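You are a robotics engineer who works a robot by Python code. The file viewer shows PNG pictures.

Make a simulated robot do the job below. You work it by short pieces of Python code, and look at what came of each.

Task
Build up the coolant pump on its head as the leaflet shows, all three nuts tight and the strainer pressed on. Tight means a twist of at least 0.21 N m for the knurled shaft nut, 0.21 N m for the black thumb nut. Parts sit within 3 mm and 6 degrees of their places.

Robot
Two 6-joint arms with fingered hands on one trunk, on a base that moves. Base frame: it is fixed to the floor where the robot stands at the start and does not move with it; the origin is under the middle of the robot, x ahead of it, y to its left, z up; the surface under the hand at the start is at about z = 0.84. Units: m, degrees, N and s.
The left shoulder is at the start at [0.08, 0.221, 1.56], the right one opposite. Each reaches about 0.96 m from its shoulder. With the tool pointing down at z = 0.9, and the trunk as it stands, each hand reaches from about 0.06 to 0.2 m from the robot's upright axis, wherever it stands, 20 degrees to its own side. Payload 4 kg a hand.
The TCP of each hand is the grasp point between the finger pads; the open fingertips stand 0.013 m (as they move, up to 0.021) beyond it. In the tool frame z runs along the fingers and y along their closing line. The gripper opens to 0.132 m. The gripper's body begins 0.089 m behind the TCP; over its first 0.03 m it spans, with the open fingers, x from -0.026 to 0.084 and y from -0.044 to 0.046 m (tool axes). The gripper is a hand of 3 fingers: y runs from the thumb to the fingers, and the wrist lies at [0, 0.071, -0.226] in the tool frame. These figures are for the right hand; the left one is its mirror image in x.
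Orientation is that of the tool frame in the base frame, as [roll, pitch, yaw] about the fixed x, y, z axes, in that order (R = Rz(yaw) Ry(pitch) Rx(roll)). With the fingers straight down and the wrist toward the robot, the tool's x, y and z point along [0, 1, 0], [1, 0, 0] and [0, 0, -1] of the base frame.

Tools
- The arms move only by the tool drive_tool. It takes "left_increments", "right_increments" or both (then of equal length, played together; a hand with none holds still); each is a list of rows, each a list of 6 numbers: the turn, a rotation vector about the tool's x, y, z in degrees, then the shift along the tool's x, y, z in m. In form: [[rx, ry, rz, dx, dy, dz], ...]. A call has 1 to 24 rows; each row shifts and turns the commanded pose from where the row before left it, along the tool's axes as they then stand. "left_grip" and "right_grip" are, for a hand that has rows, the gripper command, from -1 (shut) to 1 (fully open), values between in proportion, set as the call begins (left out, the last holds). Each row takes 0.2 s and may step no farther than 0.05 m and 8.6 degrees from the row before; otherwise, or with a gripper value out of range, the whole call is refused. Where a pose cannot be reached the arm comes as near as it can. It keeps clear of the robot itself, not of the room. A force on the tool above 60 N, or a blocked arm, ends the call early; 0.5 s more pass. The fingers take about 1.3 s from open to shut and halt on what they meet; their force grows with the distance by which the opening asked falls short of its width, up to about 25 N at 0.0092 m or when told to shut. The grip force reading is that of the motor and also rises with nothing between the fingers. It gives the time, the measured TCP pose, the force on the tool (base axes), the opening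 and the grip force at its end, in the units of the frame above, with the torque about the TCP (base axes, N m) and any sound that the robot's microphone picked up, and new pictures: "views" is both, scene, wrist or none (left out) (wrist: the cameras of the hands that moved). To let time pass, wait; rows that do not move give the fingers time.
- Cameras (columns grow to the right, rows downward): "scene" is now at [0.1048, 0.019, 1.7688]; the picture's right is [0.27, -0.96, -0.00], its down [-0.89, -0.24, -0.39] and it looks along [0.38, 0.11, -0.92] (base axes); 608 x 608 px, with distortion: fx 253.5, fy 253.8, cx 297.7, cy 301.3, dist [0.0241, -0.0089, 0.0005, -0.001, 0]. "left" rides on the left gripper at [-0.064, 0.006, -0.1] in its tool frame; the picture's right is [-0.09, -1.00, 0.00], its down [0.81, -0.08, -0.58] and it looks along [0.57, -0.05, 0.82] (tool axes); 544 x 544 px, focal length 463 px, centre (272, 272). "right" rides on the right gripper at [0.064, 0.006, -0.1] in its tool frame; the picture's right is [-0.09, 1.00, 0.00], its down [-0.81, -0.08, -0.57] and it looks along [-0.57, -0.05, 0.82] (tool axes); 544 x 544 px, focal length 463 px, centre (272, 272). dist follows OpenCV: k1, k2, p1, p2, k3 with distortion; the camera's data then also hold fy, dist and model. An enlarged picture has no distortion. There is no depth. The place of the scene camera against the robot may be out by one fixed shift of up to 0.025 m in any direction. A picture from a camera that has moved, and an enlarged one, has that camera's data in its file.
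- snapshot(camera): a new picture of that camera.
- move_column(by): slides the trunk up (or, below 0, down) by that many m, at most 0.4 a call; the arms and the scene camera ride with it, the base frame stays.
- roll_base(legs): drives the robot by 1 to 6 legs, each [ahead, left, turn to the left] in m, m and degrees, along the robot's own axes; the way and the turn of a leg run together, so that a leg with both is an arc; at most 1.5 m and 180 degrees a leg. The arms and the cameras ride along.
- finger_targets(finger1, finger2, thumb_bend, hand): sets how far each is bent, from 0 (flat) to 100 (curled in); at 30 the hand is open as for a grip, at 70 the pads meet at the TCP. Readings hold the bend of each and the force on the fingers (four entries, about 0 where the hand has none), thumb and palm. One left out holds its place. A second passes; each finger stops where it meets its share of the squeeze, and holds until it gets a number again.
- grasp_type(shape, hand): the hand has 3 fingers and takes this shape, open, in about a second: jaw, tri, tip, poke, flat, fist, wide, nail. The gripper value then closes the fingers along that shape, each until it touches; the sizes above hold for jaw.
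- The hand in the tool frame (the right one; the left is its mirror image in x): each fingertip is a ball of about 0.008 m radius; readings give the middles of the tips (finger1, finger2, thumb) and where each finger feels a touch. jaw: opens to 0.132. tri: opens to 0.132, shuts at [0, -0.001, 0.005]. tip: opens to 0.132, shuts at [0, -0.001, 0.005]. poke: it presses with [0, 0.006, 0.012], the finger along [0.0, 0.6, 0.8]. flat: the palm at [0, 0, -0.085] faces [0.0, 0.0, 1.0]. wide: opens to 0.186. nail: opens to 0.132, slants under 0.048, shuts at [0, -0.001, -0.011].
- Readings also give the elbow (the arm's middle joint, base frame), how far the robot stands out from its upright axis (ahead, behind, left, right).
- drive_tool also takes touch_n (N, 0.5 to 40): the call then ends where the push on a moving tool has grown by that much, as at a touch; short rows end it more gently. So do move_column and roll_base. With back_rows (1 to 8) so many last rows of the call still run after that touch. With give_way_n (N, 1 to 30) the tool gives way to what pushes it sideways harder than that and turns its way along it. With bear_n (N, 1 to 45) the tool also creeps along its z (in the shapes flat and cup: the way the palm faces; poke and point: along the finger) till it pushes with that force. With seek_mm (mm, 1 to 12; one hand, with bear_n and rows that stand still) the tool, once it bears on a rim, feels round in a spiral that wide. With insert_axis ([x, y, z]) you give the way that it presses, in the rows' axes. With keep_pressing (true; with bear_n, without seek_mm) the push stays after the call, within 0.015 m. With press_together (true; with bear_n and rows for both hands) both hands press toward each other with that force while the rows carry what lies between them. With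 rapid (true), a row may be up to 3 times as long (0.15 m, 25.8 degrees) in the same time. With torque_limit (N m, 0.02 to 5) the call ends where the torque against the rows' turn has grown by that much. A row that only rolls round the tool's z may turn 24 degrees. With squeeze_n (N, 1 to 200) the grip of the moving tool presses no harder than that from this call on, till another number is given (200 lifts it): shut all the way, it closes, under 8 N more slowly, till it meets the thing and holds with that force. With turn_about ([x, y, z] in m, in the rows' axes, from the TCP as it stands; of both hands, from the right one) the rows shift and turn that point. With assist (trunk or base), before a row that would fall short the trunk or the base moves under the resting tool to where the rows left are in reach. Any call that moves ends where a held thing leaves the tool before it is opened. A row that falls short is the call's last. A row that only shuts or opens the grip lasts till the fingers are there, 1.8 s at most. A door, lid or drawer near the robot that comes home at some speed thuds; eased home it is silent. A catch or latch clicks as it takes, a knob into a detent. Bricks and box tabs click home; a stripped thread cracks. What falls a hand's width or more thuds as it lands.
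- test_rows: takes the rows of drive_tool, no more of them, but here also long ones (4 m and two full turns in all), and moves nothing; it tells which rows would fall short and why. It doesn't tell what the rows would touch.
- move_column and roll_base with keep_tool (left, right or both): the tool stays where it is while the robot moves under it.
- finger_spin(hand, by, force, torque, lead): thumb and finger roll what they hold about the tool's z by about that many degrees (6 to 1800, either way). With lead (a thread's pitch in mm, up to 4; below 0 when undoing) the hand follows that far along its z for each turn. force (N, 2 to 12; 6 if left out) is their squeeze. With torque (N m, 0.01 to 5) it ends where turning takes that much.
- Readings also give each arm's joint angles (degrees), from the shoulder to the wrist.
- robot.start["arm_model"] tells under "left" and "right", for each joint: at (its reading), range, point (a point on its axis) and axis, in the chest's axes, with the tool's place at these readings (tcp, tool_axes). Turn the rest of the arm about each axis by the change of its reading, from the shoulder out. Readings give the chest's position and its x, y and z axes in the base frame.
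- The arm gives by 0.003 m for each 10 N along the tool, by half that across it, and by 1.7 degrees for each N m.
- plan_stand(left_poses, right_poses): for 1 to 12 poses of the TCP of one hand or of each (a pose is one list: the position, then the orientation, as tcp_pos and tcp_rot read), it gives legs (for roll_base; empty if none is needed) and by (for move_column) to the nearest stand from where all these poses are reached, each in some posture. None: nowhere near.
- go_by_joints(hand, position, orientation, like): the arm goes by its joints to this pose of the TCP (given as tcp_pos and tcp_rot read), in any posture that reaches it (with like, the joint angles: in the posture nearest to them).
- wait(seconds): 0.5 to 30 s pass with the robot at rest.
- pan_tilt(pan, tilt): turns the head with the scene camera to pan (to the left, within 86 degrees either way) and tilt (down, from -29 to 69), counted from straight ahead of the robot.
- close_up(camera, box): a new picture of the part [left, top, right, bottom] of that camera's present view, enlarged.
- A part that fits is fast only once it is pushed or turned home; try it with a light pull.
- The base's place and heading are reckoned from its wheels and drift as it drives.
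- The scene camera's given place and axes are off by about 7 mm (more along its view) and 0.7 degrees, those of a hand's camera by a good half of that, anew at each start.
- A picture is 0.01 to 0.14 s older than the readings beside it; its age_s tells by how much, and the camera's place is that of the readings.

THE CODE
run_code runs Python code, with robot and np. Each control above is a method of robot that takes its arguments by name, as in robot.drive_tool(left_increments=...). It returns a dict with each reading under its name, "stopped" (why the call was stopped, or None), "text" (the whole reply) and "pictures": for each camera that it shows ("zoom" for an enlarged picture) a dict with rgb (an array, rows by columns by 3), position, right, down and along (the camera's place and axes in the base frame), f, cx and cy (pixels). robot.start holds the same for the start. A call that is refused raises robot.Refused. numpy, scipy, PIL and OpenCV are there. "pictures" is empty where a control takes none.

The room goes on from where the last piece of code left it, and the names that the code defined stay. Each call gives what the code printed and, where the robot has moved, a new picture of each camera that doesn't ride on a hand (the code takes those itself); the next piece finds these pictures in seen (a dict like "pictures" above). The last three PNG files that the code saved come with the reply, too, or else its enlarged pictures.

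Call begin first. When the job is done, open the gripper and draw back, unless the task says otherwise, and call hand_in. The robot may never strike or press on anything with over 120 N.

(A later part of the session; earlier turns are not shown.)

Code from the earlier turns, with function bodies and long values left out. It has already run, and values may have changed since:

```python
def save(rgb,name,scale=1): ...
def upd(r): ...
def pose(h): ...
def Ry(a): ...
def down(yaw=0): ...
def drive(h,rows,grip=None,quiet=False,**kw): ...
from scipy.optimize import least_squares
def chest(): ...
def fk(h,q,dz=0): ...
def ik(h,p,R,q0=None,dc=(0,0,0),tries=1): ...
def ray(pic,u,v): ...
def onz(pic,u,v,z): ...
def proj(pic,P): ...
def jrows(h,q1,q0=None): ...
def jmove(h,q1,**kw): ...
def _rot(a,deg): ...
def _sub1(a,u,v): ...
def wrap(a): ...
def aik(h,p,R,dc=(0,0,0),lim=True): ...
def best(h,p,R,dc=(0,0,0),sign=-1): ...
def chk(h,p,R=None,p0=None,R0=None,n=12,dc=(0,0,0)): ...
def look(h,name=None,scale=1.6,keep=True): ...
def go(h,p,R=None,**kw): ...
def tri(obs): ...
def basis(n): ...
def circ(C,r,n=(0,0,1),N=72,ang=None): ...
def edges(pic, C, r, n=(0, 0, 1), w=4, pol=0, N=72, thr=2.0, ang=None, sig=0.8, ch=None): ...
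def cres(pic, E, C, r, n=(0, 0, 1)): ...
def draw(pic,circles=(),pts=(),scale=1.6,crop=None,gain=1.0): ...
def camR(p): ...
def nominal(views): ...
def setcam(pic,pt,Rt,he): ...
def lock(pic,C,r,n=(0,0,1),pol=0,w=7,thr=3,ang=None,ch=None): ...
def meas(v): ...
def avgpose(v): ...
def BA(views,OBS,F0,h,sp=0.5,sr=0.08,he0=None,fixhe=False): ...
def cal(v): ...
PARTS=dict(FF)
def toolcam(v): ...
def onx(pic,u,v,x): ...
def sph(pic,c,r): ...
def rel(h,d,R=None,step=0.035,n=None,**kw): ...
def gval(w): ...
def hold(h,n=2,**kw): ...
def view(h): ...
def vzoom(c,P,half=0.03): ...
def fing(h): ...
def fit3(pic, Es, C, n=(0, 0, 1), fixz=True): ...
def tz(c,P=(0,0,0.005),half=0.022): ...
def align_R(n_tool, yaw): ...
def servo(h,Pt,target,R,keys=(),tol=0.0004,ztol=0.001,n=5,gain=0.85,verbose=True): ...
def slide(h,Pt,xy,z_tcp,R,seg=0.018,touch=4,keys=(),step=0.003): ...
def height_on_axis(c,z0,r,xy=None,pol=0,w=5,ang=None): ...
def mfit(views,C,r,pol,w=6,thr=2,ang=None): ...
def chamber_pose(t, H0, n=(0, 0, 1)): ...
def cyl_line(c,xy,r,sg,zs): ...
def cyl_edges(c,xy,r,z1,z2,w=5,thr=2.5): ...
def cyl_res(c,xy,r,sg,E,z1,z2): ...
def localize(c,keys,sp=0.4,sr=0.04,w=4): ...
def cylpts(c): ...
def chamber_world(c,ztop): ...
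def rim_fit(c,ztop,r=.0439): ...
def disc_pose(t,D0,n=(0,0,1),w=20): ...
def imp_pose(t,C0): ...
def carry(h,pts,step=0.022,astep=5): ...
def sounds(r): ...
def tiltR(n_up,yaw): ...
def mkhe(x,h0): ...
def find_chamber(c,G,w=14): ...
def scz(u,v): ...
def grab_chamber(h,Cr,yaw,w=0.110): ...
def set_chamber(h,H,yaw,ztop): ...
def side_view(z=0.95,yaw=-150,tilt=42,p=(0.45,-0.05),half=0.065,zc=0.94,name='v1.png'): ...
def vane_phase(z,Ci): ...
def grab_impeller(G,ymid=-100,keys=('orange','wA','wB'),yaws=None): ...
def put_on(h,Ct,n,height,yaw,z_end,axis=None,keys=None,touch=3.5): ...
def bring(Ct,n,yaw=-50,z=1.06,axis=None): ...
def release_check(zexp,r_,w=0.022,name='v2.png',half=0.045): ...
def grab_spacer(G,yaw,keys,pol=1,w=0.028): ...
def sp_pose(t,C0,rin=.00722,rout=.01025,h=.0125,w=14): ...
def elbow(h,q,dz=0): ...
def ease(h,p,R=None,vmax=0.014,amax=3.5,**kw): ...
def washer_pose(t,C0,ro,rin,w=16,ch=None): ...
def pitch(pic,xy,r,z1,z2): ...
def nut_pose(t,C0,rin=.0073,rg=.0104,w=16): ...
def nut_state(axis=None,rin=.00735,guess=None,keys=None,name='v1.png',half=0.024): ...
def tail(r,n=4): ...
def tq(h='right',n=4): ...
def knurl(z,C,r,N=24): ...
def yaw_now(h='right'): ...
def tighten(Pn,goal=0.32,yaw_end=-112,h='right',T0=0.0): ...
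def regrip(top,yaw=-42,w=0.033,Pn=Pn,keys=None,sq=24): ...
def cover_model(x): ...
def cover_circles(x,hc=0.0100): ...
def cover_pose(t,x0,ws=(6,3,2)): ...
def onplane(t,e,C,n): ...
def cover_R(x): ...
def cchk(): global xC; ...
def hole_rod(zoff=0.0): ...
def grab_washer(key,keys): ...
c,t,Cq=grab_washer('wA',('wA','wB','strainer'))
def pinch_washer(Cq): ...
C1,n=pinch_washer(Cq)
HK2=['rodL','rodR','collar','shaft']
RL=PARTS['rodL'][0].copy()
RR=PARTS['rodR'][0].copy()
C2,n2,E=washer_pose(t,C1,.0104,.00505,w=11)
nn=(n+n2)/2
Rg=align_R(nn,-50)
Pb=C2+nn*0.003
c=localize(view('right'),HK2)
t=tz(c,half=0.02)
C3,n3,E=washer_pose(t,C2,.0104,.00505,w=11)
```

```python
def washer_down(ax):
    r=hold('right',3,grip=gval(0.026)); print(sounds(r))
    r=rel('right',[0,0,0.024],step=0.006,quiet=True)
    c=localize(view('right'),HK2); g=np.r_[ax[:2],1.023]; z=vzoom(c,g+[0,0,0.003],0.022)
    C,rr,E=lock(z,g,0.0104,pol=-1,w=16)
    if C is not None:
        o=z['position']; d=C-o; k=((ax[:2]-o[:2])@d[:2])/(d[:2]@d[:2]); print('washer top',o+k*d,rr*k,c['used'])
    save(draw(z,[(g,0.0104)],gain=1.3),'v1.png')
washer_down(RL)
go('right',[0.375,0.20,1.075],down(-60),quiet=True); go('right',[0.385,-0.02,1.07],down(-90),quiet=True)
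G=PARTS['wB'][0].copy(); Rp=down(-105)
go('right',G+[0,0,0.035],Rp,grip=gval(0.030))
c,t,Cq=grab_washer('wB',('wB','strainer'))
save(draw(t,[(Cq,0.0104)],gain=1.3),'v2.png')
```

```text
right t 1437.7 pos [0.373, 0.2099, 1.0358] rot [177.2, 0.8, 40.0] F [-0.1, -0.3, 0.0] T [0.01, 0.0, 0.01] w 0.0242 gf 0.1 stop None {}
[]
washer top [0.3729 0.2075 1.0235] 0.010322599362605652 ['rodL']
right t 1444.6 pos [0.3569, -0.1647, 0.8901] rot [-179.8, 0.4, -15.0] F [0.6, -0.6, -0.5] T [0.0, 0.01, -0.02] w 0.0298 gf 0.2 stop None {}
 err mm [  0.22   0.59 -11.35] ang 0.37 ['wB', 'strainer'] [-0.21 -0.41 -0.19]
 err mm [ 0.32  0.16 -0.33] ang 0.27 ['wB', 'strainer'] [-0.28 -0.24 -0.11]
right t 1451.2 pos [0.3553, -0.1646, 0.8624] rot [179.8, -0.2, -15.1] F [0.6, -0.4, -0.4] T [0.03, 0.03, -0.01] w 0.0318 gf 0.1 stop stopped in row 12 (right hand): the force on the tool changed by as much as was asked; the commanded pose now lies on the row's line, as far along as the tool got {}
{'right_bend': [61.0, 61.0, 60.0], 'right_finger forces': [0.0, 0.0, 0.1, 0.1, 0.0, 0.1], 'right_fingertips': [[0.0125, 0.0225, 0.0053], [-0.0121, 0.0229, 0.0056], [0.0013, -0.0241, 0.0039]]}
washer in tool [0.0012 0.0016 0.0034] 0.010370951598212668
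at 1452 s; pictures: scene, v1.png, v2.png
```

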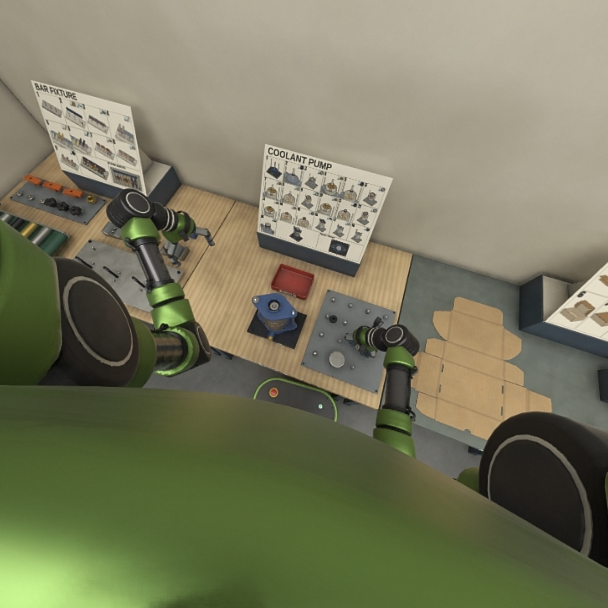

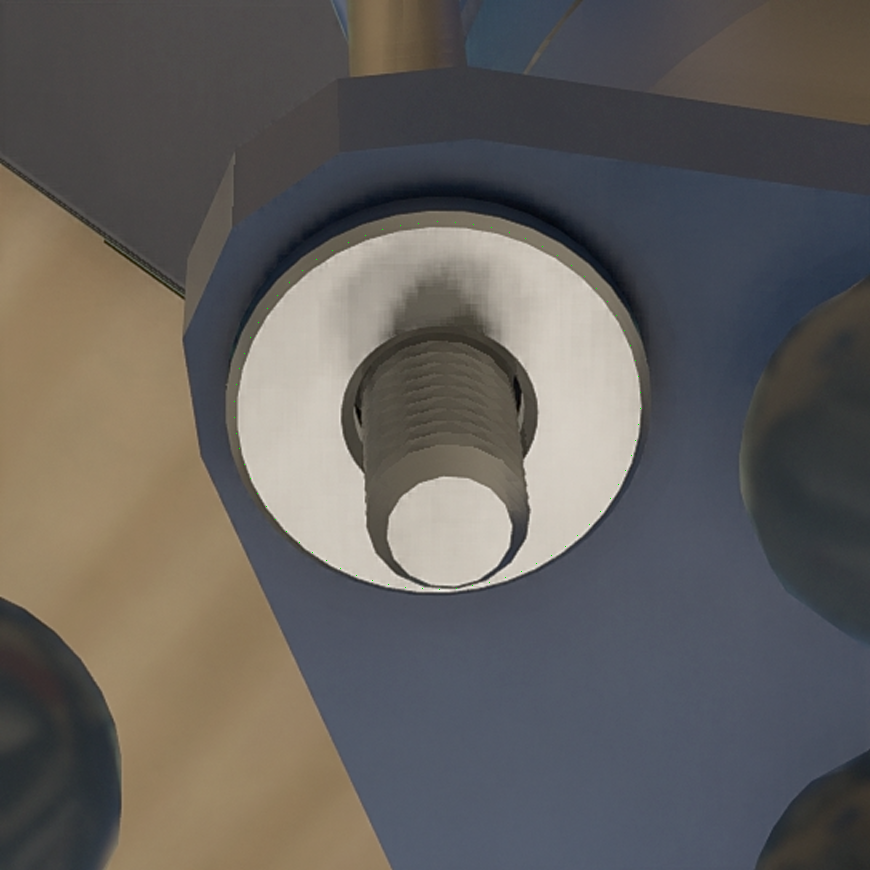

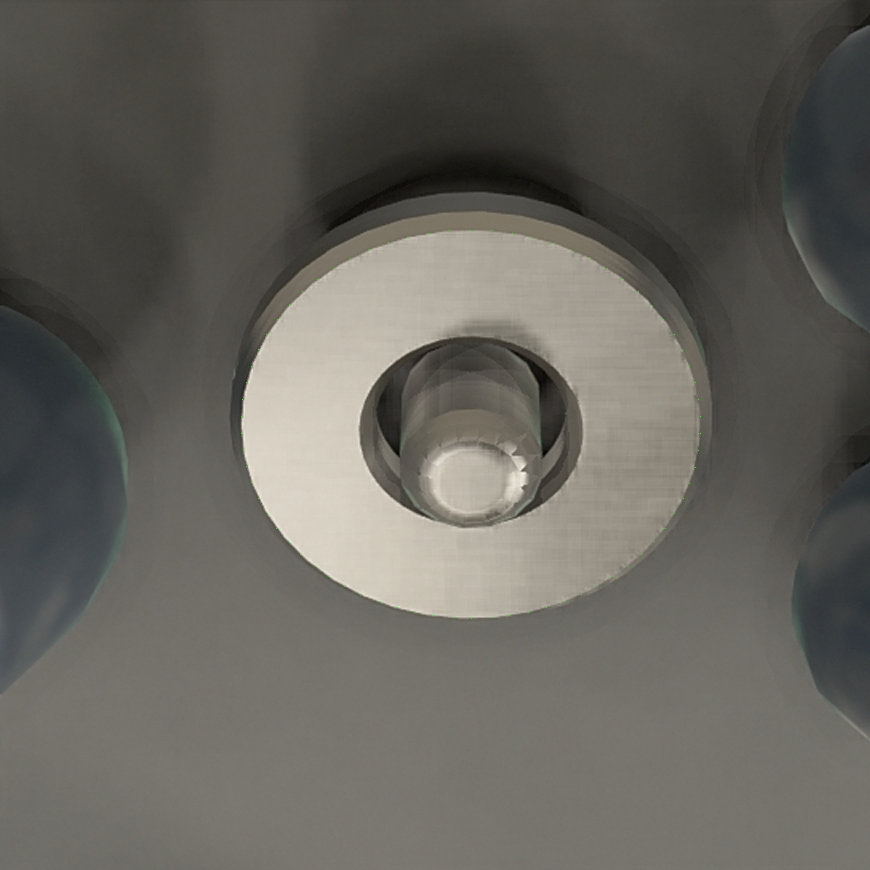

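```python
Cq[1]+=0.0008
C1,n=pinch_washer(Cq)
assert abs(C1[2]-0.0035)<0.0015 and n[2]>0.99
Rg=align_R(n,-75); print(chk('right',np.r_[RR[:2],1.07],Rg,p0=np.array([0.385,-0.02,1.07]),R0=down(-90)))
ease('right',[0.372,-0.10,0.96]); ease('right',[0.38,-0.02,1.072],down(-90)); ease('right',np.r_[(RR-Rg@C1)[:2],1.068],Rg)
c=view('right'); t=tz(c,half=0.02); C2,n2,E=washer_pose(t,C1,.0104,.00505,w=11)
assert np.linalg.norm(C2-C1)<0.0012
nn=(n+n2)/2; Rg=align_R(nn,-75); Pb=C2+nn*0.003
c=servo('right',Pb,RR+[0,0,0.003],Rg,HK2,tol=0.0005,n=5)
t=tz(c,half=0.02)
save(np.hstack([draw(c,[PARTS[k] for k in HK2],gain=1.3),draw(t,[(c['R'].T@(RR-c['P']),0.00295)],gain=1.3)]),'v2.png')
```

```text
right t 1454.6 pos [0.3566, -0.1658, 0.8628] rot [179.8, -0.2, -15.1] F [-0.3, 0.1, 0.5] T [0.01, 0.01, 0.02] w 0.0138 gf 4.4 stop None {}
{'right_bend': [67.0, 67.0, 65.0], 'right_finger forces': [1.2, 2.6, 0.0, 0.0, 3.6, 0.0], 'right_fingertips': [[0.0119, 0.0142, 0.0042], [-0.012, 0.0127, 0.0053], [0.0003, -0.016, 0.0034]], 'right_touch': [[0.0068, 0.009, 0.0039], [-0.0083, 0.0093, 0.008], [-0.0004, -0.0096, 0.0037]]}
  washer [0.0006 0.0023 0.0033] [ 0.029  -0.0209  0.9994] 58 62 0.24
right t 1456.7 pos [0.3583, -0.1655, 0.8726] rot [179.8, -0.3, -15.1] F [0.8, 0.3, 0.1] T [0.0, -0.01, 0.0] w 0.0132 gf 3.8 stop None {}
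{'right_bend': [67.0, 67.0, 65.0], 'right_finger forces': [1.6, 2.1, 0.0, 0.0, 3.3, 0.1], 'right_fingertips': [[0.0119, 0.0142, 0.0042], [-0.0116, 0.0133, 0.0061], [0.0003, -0.016, 0.0034]], 'right_touch': [[0.0072, 0.0097, 0.0045], [-0.0065, 0.0095, 0.0041], [-0.0013, -0.0089, 0.0045]]}
  washer [0.0005 0.0024 0.0036] [ 0.0403 -0.0104  0.9991] 48 49 0.29
(np.float64(17.6), np.float64(1.3), array([-37.,   4.,   0., 111.,  37., -97., 124.]))
  washer [0.0008 0.0026 0.0038] [-0.017  -0.0384  0.9991] 59 72 0.21
 err mm [  0.24   0.9  -22.97] ang 1.67 ['rodR', 'collar', 'shaft'] [-0.55 -0.1  -0.13]
 err mm [0.03 0.22 1.27] ang 0.5 ['rodR', 'collar', 'shaft'] [-0.23  0.76  0.22]
 err mm [ 1.11 -0.62  0.35] ang 0.39 ['collar', 'shaft'] [-0.13 -0.23  0.08]
 err mm [-0.65  0.32 -0.22] ang 0.4 ['collar', 'shaft'] [-0.28  0.33  0.29]
 err mm [ 0.07 -0.05  0.04] ang 0.29 ['collar', 'shaft'] [0.13 0.41 0.05]
at 1475 s; pictures: scene, v1.png, v2.png
```

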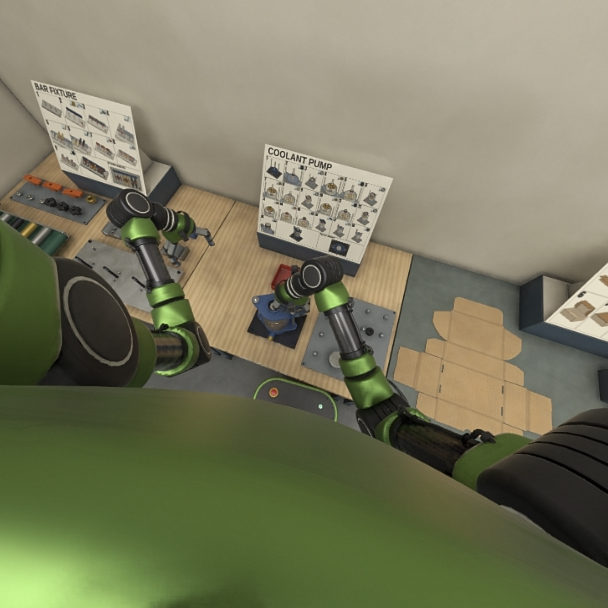

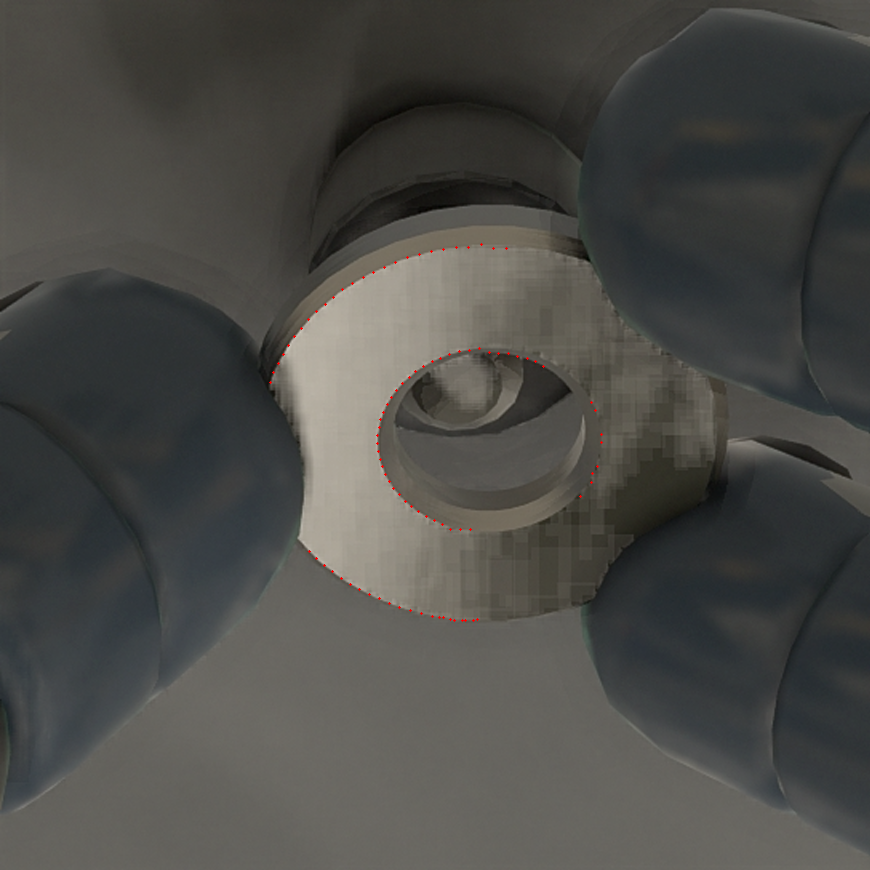

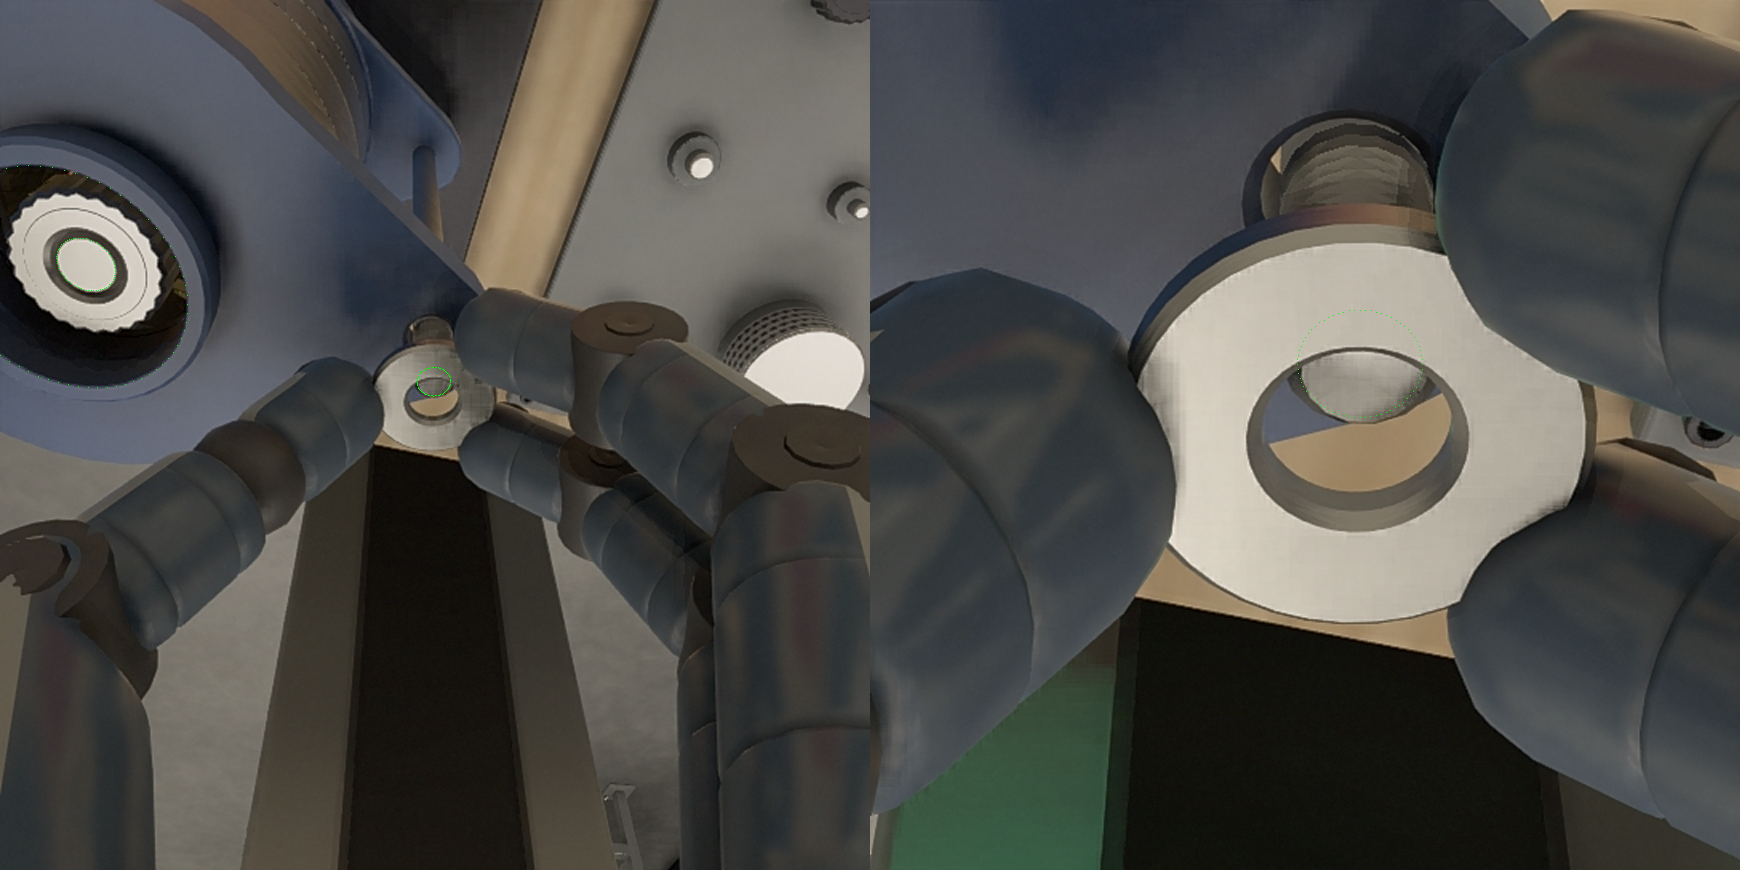

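```python
r=rel('right',[0,0,1.0365-c['P'][2]],step=0.0007,touch_n=2.2); fing('right')
c=localize(view('right'),HK2); t=tz(c,half=0.02); C3,n3,E=washer_pose(t,C2,.0104,.00505,w=11)
e=(c['P']+c['R']@C3-RR)*1e3; print('washer top rel rod top',e)
save(draw(t,[(c['R'].T@(RR-c['P']),0.00295)],scale=1,gain=1.3),'v2.png')
assert e[2]<-1 and np.hypot(*e[:2])<1.5
washer_down(RR)
go('right',[0.375,0.06,1.07],down(-85),quiet=True); go('right',[0.42,-0.04,1.03],down(-95),quiet=True)
NA=np.array([0.4372,-0.0564,0.863]); NB=np.array([0.4255,-0.1969,0.862])
go('right',NA+[0,0,0.04],down(-100),grip=gval(0.040))
c=view('right'); z=vzoom(c,NA-[0,0,0.004],0.035); NVs=[z]
save(draw(z,[(NA,0.0145)],scale=2,gain=1.8),'v3.png')
```

```text
right t 1478.0 pos [0.3605, 0.0817, 1.038] rot [178.7, 0.5, 14.8] F [0.3, 0.1, 0.6] T [0.0, 0.03, -0.01] w 0.0135 gf 4.4 stop None {}
{'right_bend': [67.0, 67.0, 65.0], 'right_finger forces': [1.9, 2.2, 0.0, 0.0, 3.4, 0.0], 'right_fingertips': [[0.0113, 0.0149, 0.0036], [-0.0118, 0.013, 0.0044], [0.0003, -0.016, 0.0034]], 'right_touch': [[0.0073, 0.009, 0.0038], [-0.0071, 0.0088, 0.0054], [-0.0012, -0.0091, 0.0036]]}
  washer [0.0008 0.0025 0.0034] [ 0.0363 -0.0187  0.9992] 59 72 0.21
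washer top rel rod top [ 0.3641 -0.1047 -1.9277]
right t 1480.0 pos [0.3608, 0.0818, 1.038] rot [178.7, 0.5, 14.8] F [0.4, 0.9, -0.3] T [-0.01, -0.02, -0.01] w 0.026 gf 0.1 stop None {}
[]
washer top [0.3622 0.0801 1.0226] 0.01042947298927069 ['rodR', 'collar', 'shaft']
right t 1486.0 pos [0.4369, -0.0535, 0.9036] rot [-179.7, -0.1, -10.2] F [-0.2, 0.1, 0.1] T [-0.02, -0.01, -0.02] w 0.0398 gf 0.1 stop None {}
at 1487 s; pictures: scene, v2.png, v1.png, v3.png
```

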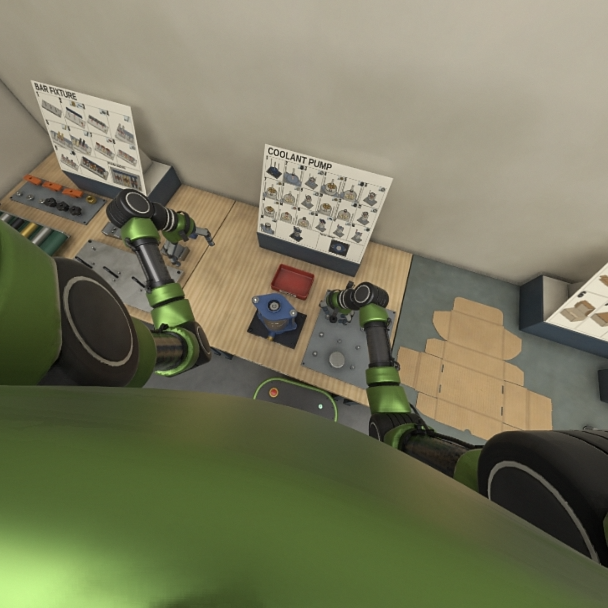

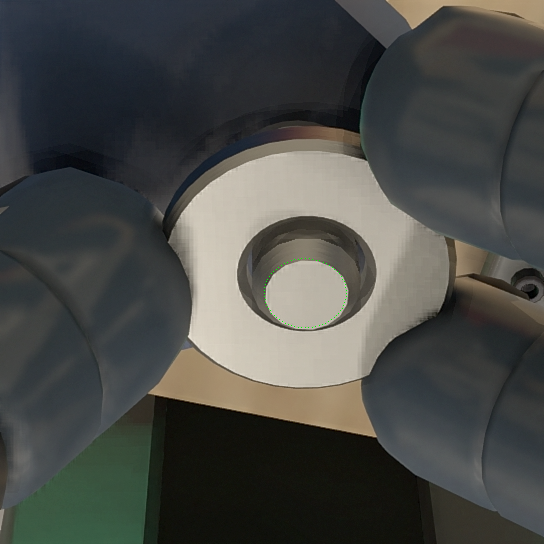

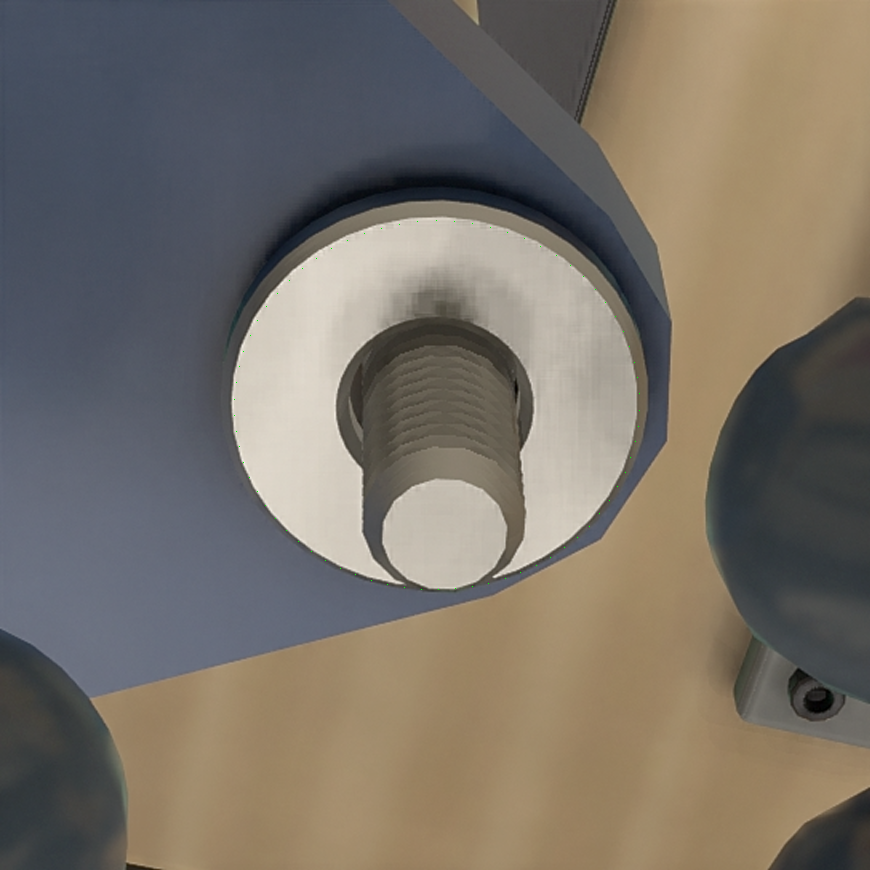

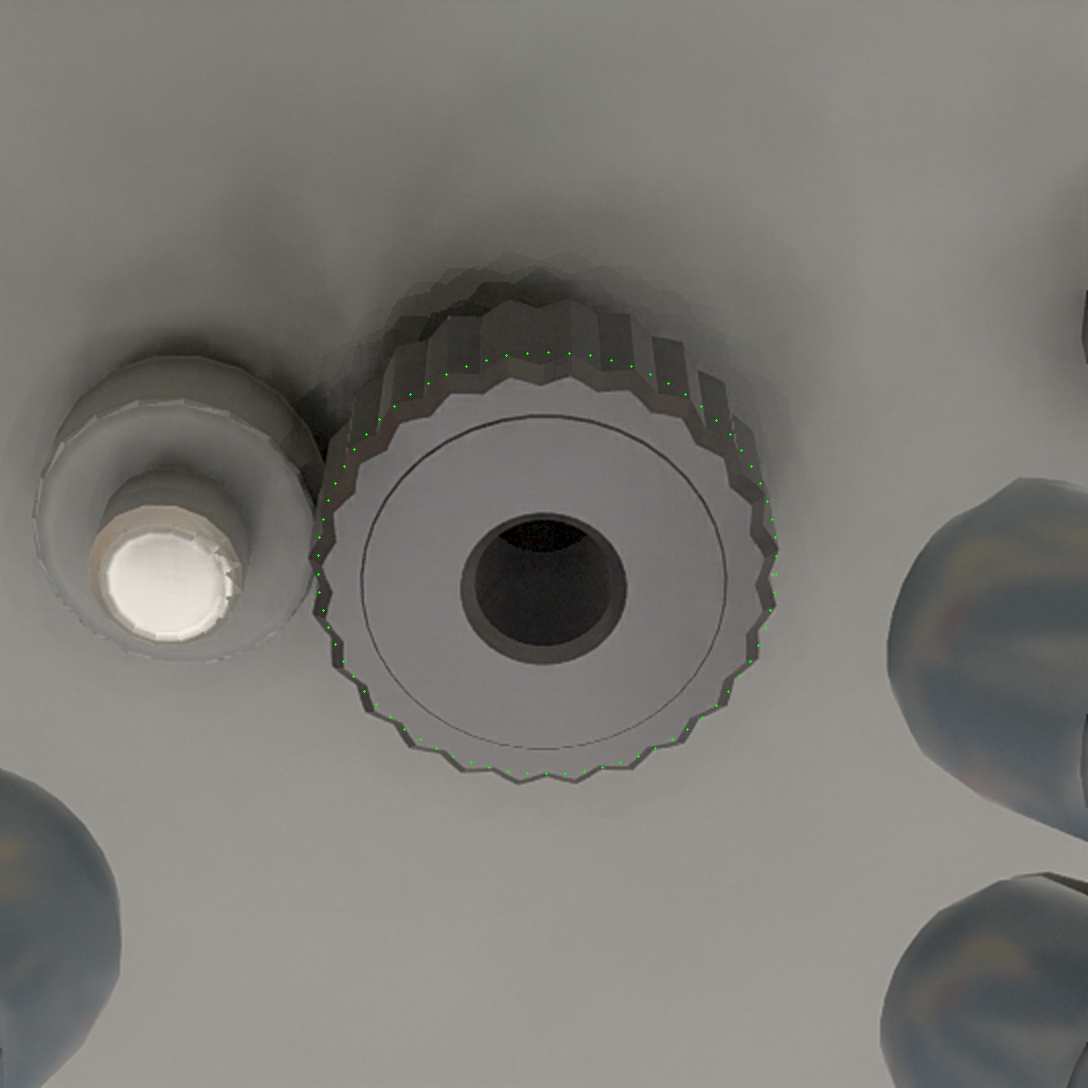

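```python
for N in (NA,NB):
    print([(yw,round(float(best('right',N+[0,0,0.002],down(yw))[1]),1),round(float(best('right',N+[0,0,0.04],down(yw))[1]),1)) for yw in (-25,-35,-45,-55,-135,-145,-155,-165)])
cfull=[c]
for yw in (-140,-45):
    go('right',NA+[0,0,0.035],down(yw),quiet=True)
    c=view('right'); NVs.append(vzoom(c,NA-[0,0,0.004],0.035)); cfull.append(c)
Cn,rn,Es=mfit(NVs,NA,0.0052,pol=1,w=14,thr=2); print(Cn,rn,[None if E is None else len(E) for E in Es])
pegs={}
for k,g in dict(P1=(0.4432,-0.033,0.861),P2=(0.4373,-0.1028,0.861),P3=(0.4315,-0.1726,0.861)).items():
    for v in cfull:
        C_,r_,E=lock(v,g,0.0036,pol=-1,w=7)
        if C_ is not None and len(E)>40: print(k,C_,r_); pegs[k]=C_
save(np.hstack([draw(c,[(v,0.0093) for v in pegs.values()],gain=1.5),draw(NVs[-1],[(Cn,rn),(Cn,0.0115),(Cn-[0,0,0.010],0.015)],gain=1.8)]),'v1.png')
```

```text
[(-25, 7.6, 1.3), (-35, 11.4, 5.4), (-45, 15.8, 10.1), (-55, 20.7, 15.2), (-135, 27.3, 24.2), (-145, 10.9, 9.1), (-155, -7.1, -7.2), (-165, 9.2, 7.6)]
[(-25, -0.6, -7.2), (-35, 2.0, -4.3), (-45, 5.2, -0.8), (-55, 9.1, 3.4), (-135, 55.3, 48.2), (-145, 43.6, 39.8), (-155, 29.6, 26.4), (-165, 12.9, 10.9)]
[ 0.4379 -0.0564  0.8665] 0.005178240789657657 [72, 72, 72]
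P1 [ 0.4418 -0.0324  0.861 ] 0.0038279880422159586
P1 [ 0.4427 -0.0312  0.861 ] 0.0037853173728032174
P1 [ 0.4426 -0.0347  0.861 ] 0.0038702857348688097
P2 [ 0.4368 -0.1026  0.861 ] 0.004699587199230378
P2 [ 0.4364 -0.1019  0.861 ] 0.003915100160967622
at 1493 s; pictures: scene, v1.png
```

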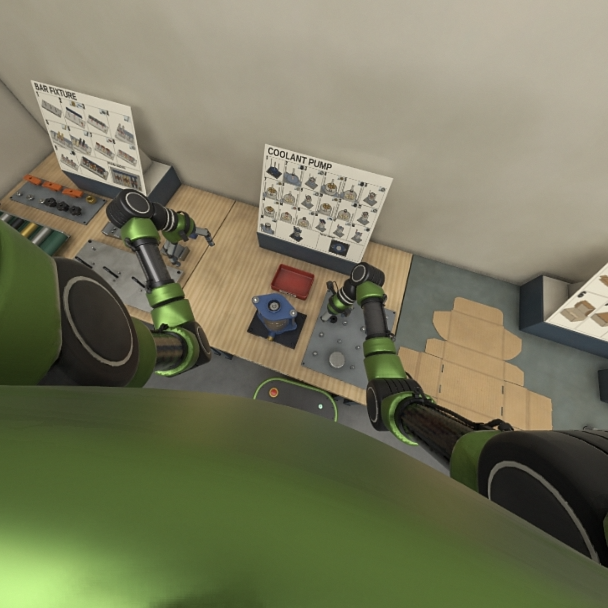

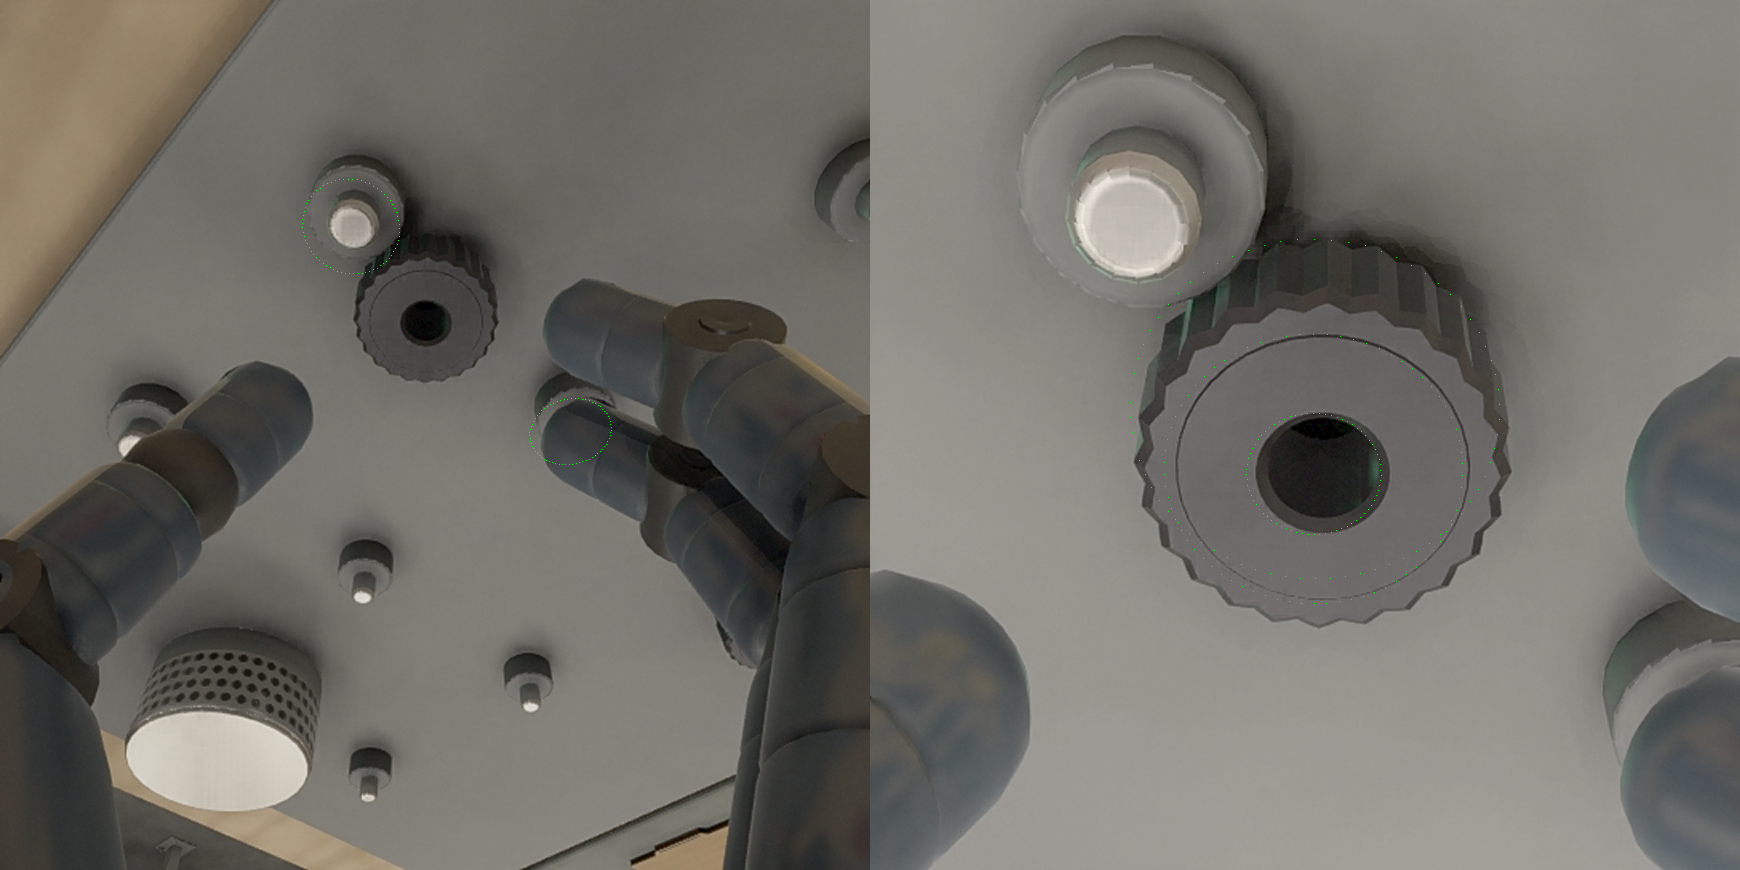

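```python
def grab_tnut(N,yaw,ztop=0.8645):
    Rp=down(yaw); Pt=np.array([0,0.001,0]); G=np.r_[N[:2],ztop]
    go('right',G+[0,0,0.03]-Rp@Pt,Rp,grip=gval(0.038),quiet=True)
    c=view('right'); z=vzoom(c,G,0.024); G,rr,E=lock(z,G,.0052,pol=1,w=24,thr=2); print(G,rr,len(E))
    c=servo('right',Pt,G+[0,0,0.016],Rp,(),tol=0.0009,n=3)
    z=vzoom(c,G,0.024); G,rr,E=lock(z,G,.0052,pol=1,w=20,thr=2); print(G,rr,len(E))
    e=G-(c['P']+c['R']@Pt); e[2]=0.8645-c['P'][2]
    r=rel('right',e,step=0.002,touch_n=2.5); fing('right')
    c=view('right'); t=tz(c,(0,0,0.003),0.032); Cq,rr,E=lock(t,c['R'].T@(G-c['P']),.0052,pol=1,w=20,thr=2); print('in tool',Cq,rr)
    save(draw(t,[(Cq,rr)],gain=1.8),'v1.png'); return Cq,rr,r
Cq,rn,r=grab_tnut(Cn,-38)
```

```text
[ 0.4383 -0.056   0.8645] 0.005250201697781585 72
 err mm [  0.5    0.12 -14.07] ang 0.29 [] [0. 0. 0.]
 err mm [ 0.56 -0.48  0.73] ang 0.3 [] [0. 0. 0.]
[ 0.4381 -0.0555  0.8645] 0.00522728318816617 72
right t 1498.5 pos [0.4371, -0.0557, 0.8646] rot [179.9, 0.0, 51.7] F [-0.1, 0.2, -0.2] T [0.0, -0.01, 0.02] w 0.0385 gf 0.0 stop None {}
{'right_bend': [58.0, 58.0, 59.0], 'right_finger forces': [0.1, 0.0, 0.0, 0.0, 0.1, 0.1], 'right_fingertips': [[0.0114, 0.0274, 0.0046], [-0.012, 0.0266, 0.0041], [0.0001, -0.0282, 0.0037]]}
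in tool [ 0.0007  0.0012 -0.    ] 0.005211062792166887
at 1499 s; pictures: scene, v1.png
```

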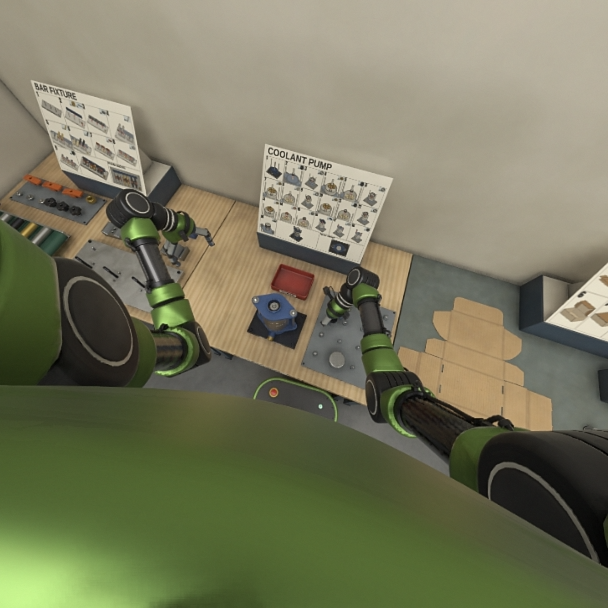

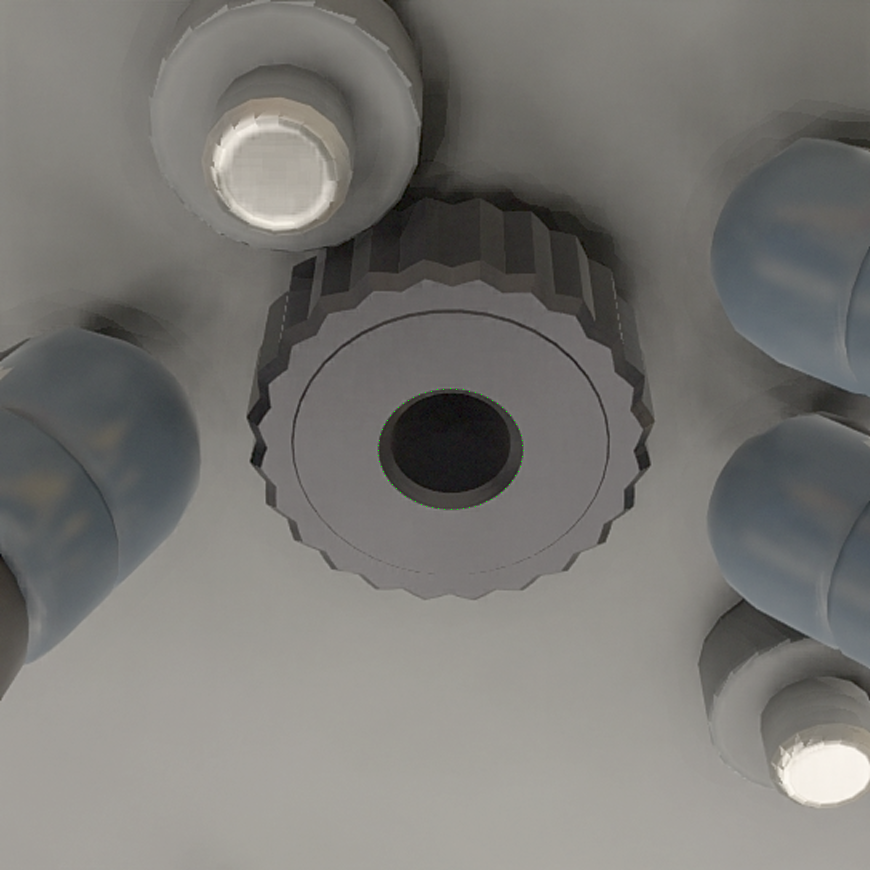

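```python
r=rel('right',[0,0,-0.004],step=0.0007,touch_n=2.5); fing('right')
r=rel('right',[0,0,0.0005],quiet=True)
r=hold('right',2,grip=-1,squeeze_n=7,quiet=True); r=hold('right',2); fing('right')
def tnut_pose(t,C0,rin=0.0053,rg=0.0117,w=16,fixz=True):
    n=np.array([0,0,1.]); C=np.array(C0,float)
    for ww in(w,7):
        Ei=edges(t,C,rin,n,w=ww,pol=1,thr=1.2); C,_,res=fit3(t,[(Ei,rin,0)],C,n,fixz=True)
    Ei=edges(t,C,rin,n,w=3,pol=1,thr=1.2)
    Eg=edges(t,C,rg,n,w=5,pol=1,thr=1.0)
    if len(Eg)>20:
        s=least_squares(lambda x:np.concatenate([cres(t,Ei,C+np.r_[x[:2],0]*1e-3,rin+x[4]*1e-3,np.r_[x[2:4],1]),cres(t,Eg,C+np.r_[x[:2],0]*1e-3,rg+x[5]*1e-3,np.r_[x[2:4],1])]),np.zeros(6),loss='cauchy',f_scale=0.6)
        x=s.x; C=C+np.r_[x[:2],0]*1e-3; n=np.r_[x[2:4],1]; n/=np.linalg.norm(n)
        print('  tnut',C,n,'r',round(rin*1e3+x[4],2),round(rg*1e3+x[5],2),len(Ei),len(Eg),round(float(np.median(np.abs(s.fun))),2))
    return C,n,np.vstack([Ei,Eg])
c=view('right'); t=tz(c,(0,0,0.003),0.024); Cq,n,E=tnut_pose(t,np.array([0,0.0015,c['P'][2]-0.8625]),w=26)
r=rel('right',[0,0,0.012],step=0.002); r=rel('right',[0,0,0.015],step=0.005); fing('right')
c=view('right'); t=tz(c,(0,0,0.003),0.024); C1,n,E=tnut_pose(t,Cq); save(draw(t,[],E,gain=1.8),'v1.png')
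```

```text
right t 1500.8 pos [0.4366, -0.0569, 0.8626] rot [179.9, 0.0, 51.7] F [0.8, -0.1, 0.5] T [0.05, -0.04, -0.01] w 0.0393 gf 0.1 stop stopped in row 6 (right hand): the force on the tool changed by as much as was asked; the commanded pose now lies on the row's line, as far along as the tool got {}
{'right_bend': [58.0, 58.0, 58.0], 'right_finger forces': [0.0, 0.0, 0.0, 0.1, 0.0, 0.0], 'right_fingertips': [[0.0114, 0.0274, 0.0046], [-0.012, 0.0266, 0.0041], [-0.0002, -0.0285, 0.0039]]}
right t 1503.3 pos [0.4363, -0.0546, 0.8636] rot [179.9, 0.0, 51.7] F [0.1, 0.1, 0.1] T [-0.02, 0.02, -0.01] w 0.0235 gf 6.4 stop None {}
{'right_bend': [63.0, 63.0, 64.0], 'right_finger forces': [2.7, 2.8, 0.0, 0.0, 5.7, 0.0], 'right_fingertips': [[0.0121, 0.0194, 0.0051], [-0.0119, 0.0206, 0.0052], [-0.0002, -0.0183, 0.0039]], 'right_touch': [[0.009, 0.0148, 0.0056], [-0.0077, 0.0151, 0.0051], [-0.0011, -0.0111, 0.0048]]}
  tnut [-0.0016  0.0041  0.0012] [-0.0053 -0.0295  0.9996] r 5.37 11.78 72 71 0.29
right t 1506.2 pos [0.4343, -0.0552, 0.8746] rot [179.9, 0.0, 51.7] F [0.4, 0.1, -0.4] T [0.01, -0.04, 0.04] w 0.0238 gf 7.2 stop None {}
right t 1507.4 pos [0.4363, -0.0539, 0.8891] rot [179.9, 0.0, 51.7] F [-0.2, 0.2, -0.5] T [-0.02, 0.01, 0.03] w 0.0238 gf 7.3 stop None {}
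{'right_bend': [63.0, 63.0, 64.0], 'right_finger forces': [3.2, 2.8, 0.0, 0.1, 5.9, 0.0], 'right_fingertips': [[0.0121, 0.0194, 0.0051], [-0.0119, 0.0207, 0.0047], [-0.0002, -0.0183, 0.0039]], 'right_touch': [[0.0091, 0.0152, 0.0052], [-0.0083, 0.0148, 0.0045], [-0.0019, -0.0116, 0.0036]]}
  tnut [-0.0016  0.004   0.0012] [ 0.0005 -0.028   0.9996] r 5.36 11.78 72 71 0.28
at 1508 s; pictures: scene, v1.png
```

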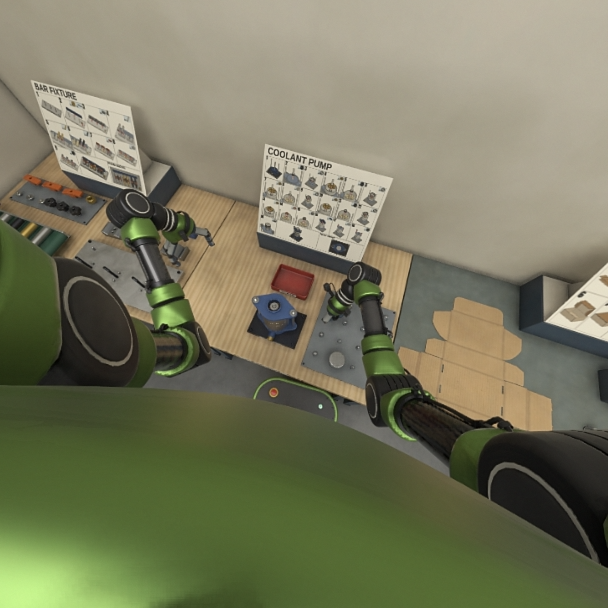

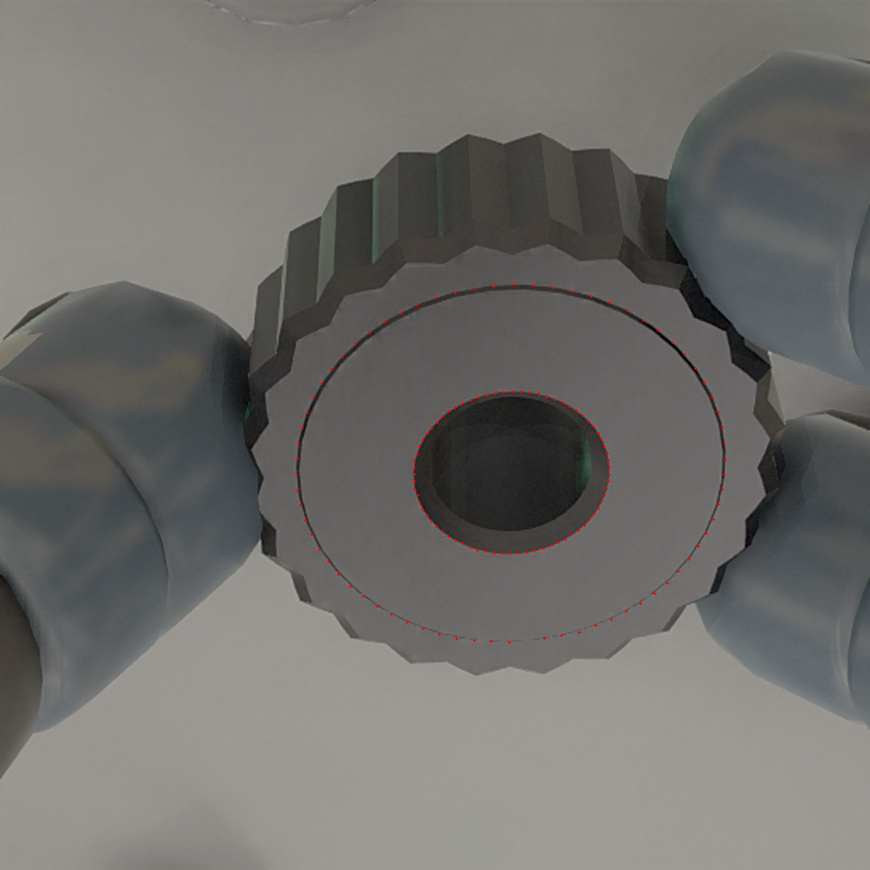

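```python
C1=np.array([-0.001,0.004,0.0002]); n=np.array([0,-0.02,1.]); n/=np.linalg.norm(n)
Rg=align_R(n,-55)
ease('right',[0.42,-0.04,0.96],down(-70)); ease('right',[0.39,-0.01,1.08],down(-85)); ease('right',np.r_[(RL-Rg@C1)[:2],1.07],Rg)
print(pose('right')[0])
def obs_pose(target,yw,tl,dist=0.24):
    Rs=down(yw)@Ry(tl); cam=Rs@np.array([-0.064,0.006,-0.1]); al=Rs@np.array([0.57,-0.05,0.82])
    return np.array(target)-al*dist-cam,Rs
for yw in (140,155,170,185,200):
    for tl in (40,48):
        p,Rs=obs_pose(RL,yw,tl,0.26); print(yw,tl,p.round(3),chk('left',p,Rs))
```

```text
[0.3715 0.2101 1.0689]
140 40 [0.456 0.317 1.068] (np.float64(3.5), np.float64(2.6), array([  31.,   17.,    0.,   85.,   55., -111.,  141.]))
140 48 [0.458 0.32  1.049] (np.float64(3.6), np.float64(3.5), array([  32.,   21.,    0.,   72.,   58., -111.,  140.]))
155 40 [0.425 0.335 1.068] (np.float64(8.2), np.float64(3.2), array([  38.,    9.,    0.,   95.,   56., -107.,  148.]))
155 48 [0.426 0.338 1.049] (np.float64(7.8), np.float64(3.2), array([  40.,   13.,    0.,   83.,   59., -107.,  147.]))
170 40 [0.39  0.344 1.068] (np.float64(12.4), np.float64(3.7), array([  46.,    1.,    0.,  105.,   56., -102.,  153.]))
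170 48 [0.39  0.347 1.049] (np.float64(11.7), np.float64(3.7), array([  48.,    4.,    0.,   95.,   60., -102.,  152.]))
185 40 [0.354 0.344 1.068] (np.float64(14.1), np.float64(4.3), array([ 53.,  -8.,   0., 114.,  54., -96., 158.]))
185 48 [0.354 0.347 1.049] (np.float64(14.2), np.float64(4.2), array([ 56.,  -6.,   0., 105.,  60., -97., 156.]))
200 40 [0.319 0.334 1.068] (np.float64(10.9), np.float64(4.9), array([ 61., -19.,   0., 123.,  52., -89., 161.]))
200 48 [0.318 0.337 1.049] (np.float64(13.4), np.float64(4.7), array([ 65., -17.,   0., 115.,  59., -91., 159.]))
at 1521 s; pictures: scene
```

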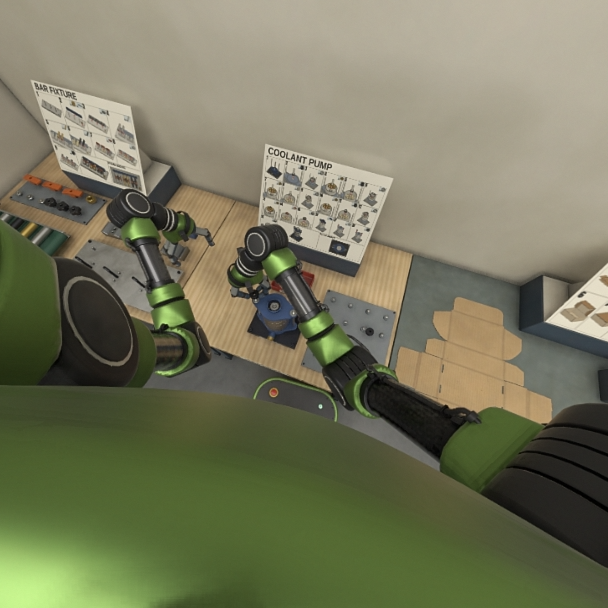

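```python
pO,RO=obs_pose(RL,165,46,0.28); pO[2]-=0.01; print(pO,chk('left',pO,RO))
go('left',pO,RO)
Pb=C1+n*0.017
c=servo('right',Pb,RL+[0,0,0.006],Rg,['rodL','|rodL'],tol=0.0006,n=4)
cl=localize(view('left'),['rodL','|rodL']); print(cl['used'],cl['corr']); zl=vzoom(cl,RL+[0,0,0.004],0.03)
W=lambda P:c['P']+c['R']@P
save(draw(zl,[PARTS['rodL'],(W(C1),0.014,c['R']@n),(W(Pb),0.009,c['R']@n)],scale=2,gain=1.8)[::-1,::-1],'v1.png')
save(draw(c,[PARTS['rodL']],gain=1.5),'v2.png')
```

```text
[0.4064 0.3638 1.0469] (np.float64(10.6), np.float64(3.3), array([  46.,    9.,    0.,   89.,   59., -104.,  149.]))
left t 1522.9 pos [0.4069, 0.3619, 1.0482] rot [-179.9, -46.0, -105.4] F [0.2, -0.4, 0.1] T [-0.03, 0.0, -0.02] w 0.1029 gf 0.1 stop None {}
 err mm [ -0.02   1.69 -10.44] ang 0.17 ['|rodL'] [-0.24  0.42  0.  ]
 err mm [ 0.1  -0.03 -0.2 ] ang 0.15 ['|rodL'] [-0.06  0.07  0.  ]
['|rodL'] [-0.08  0.02  0.  ]
at 1525 s; pictures: scene, v1.png, v2.png
```

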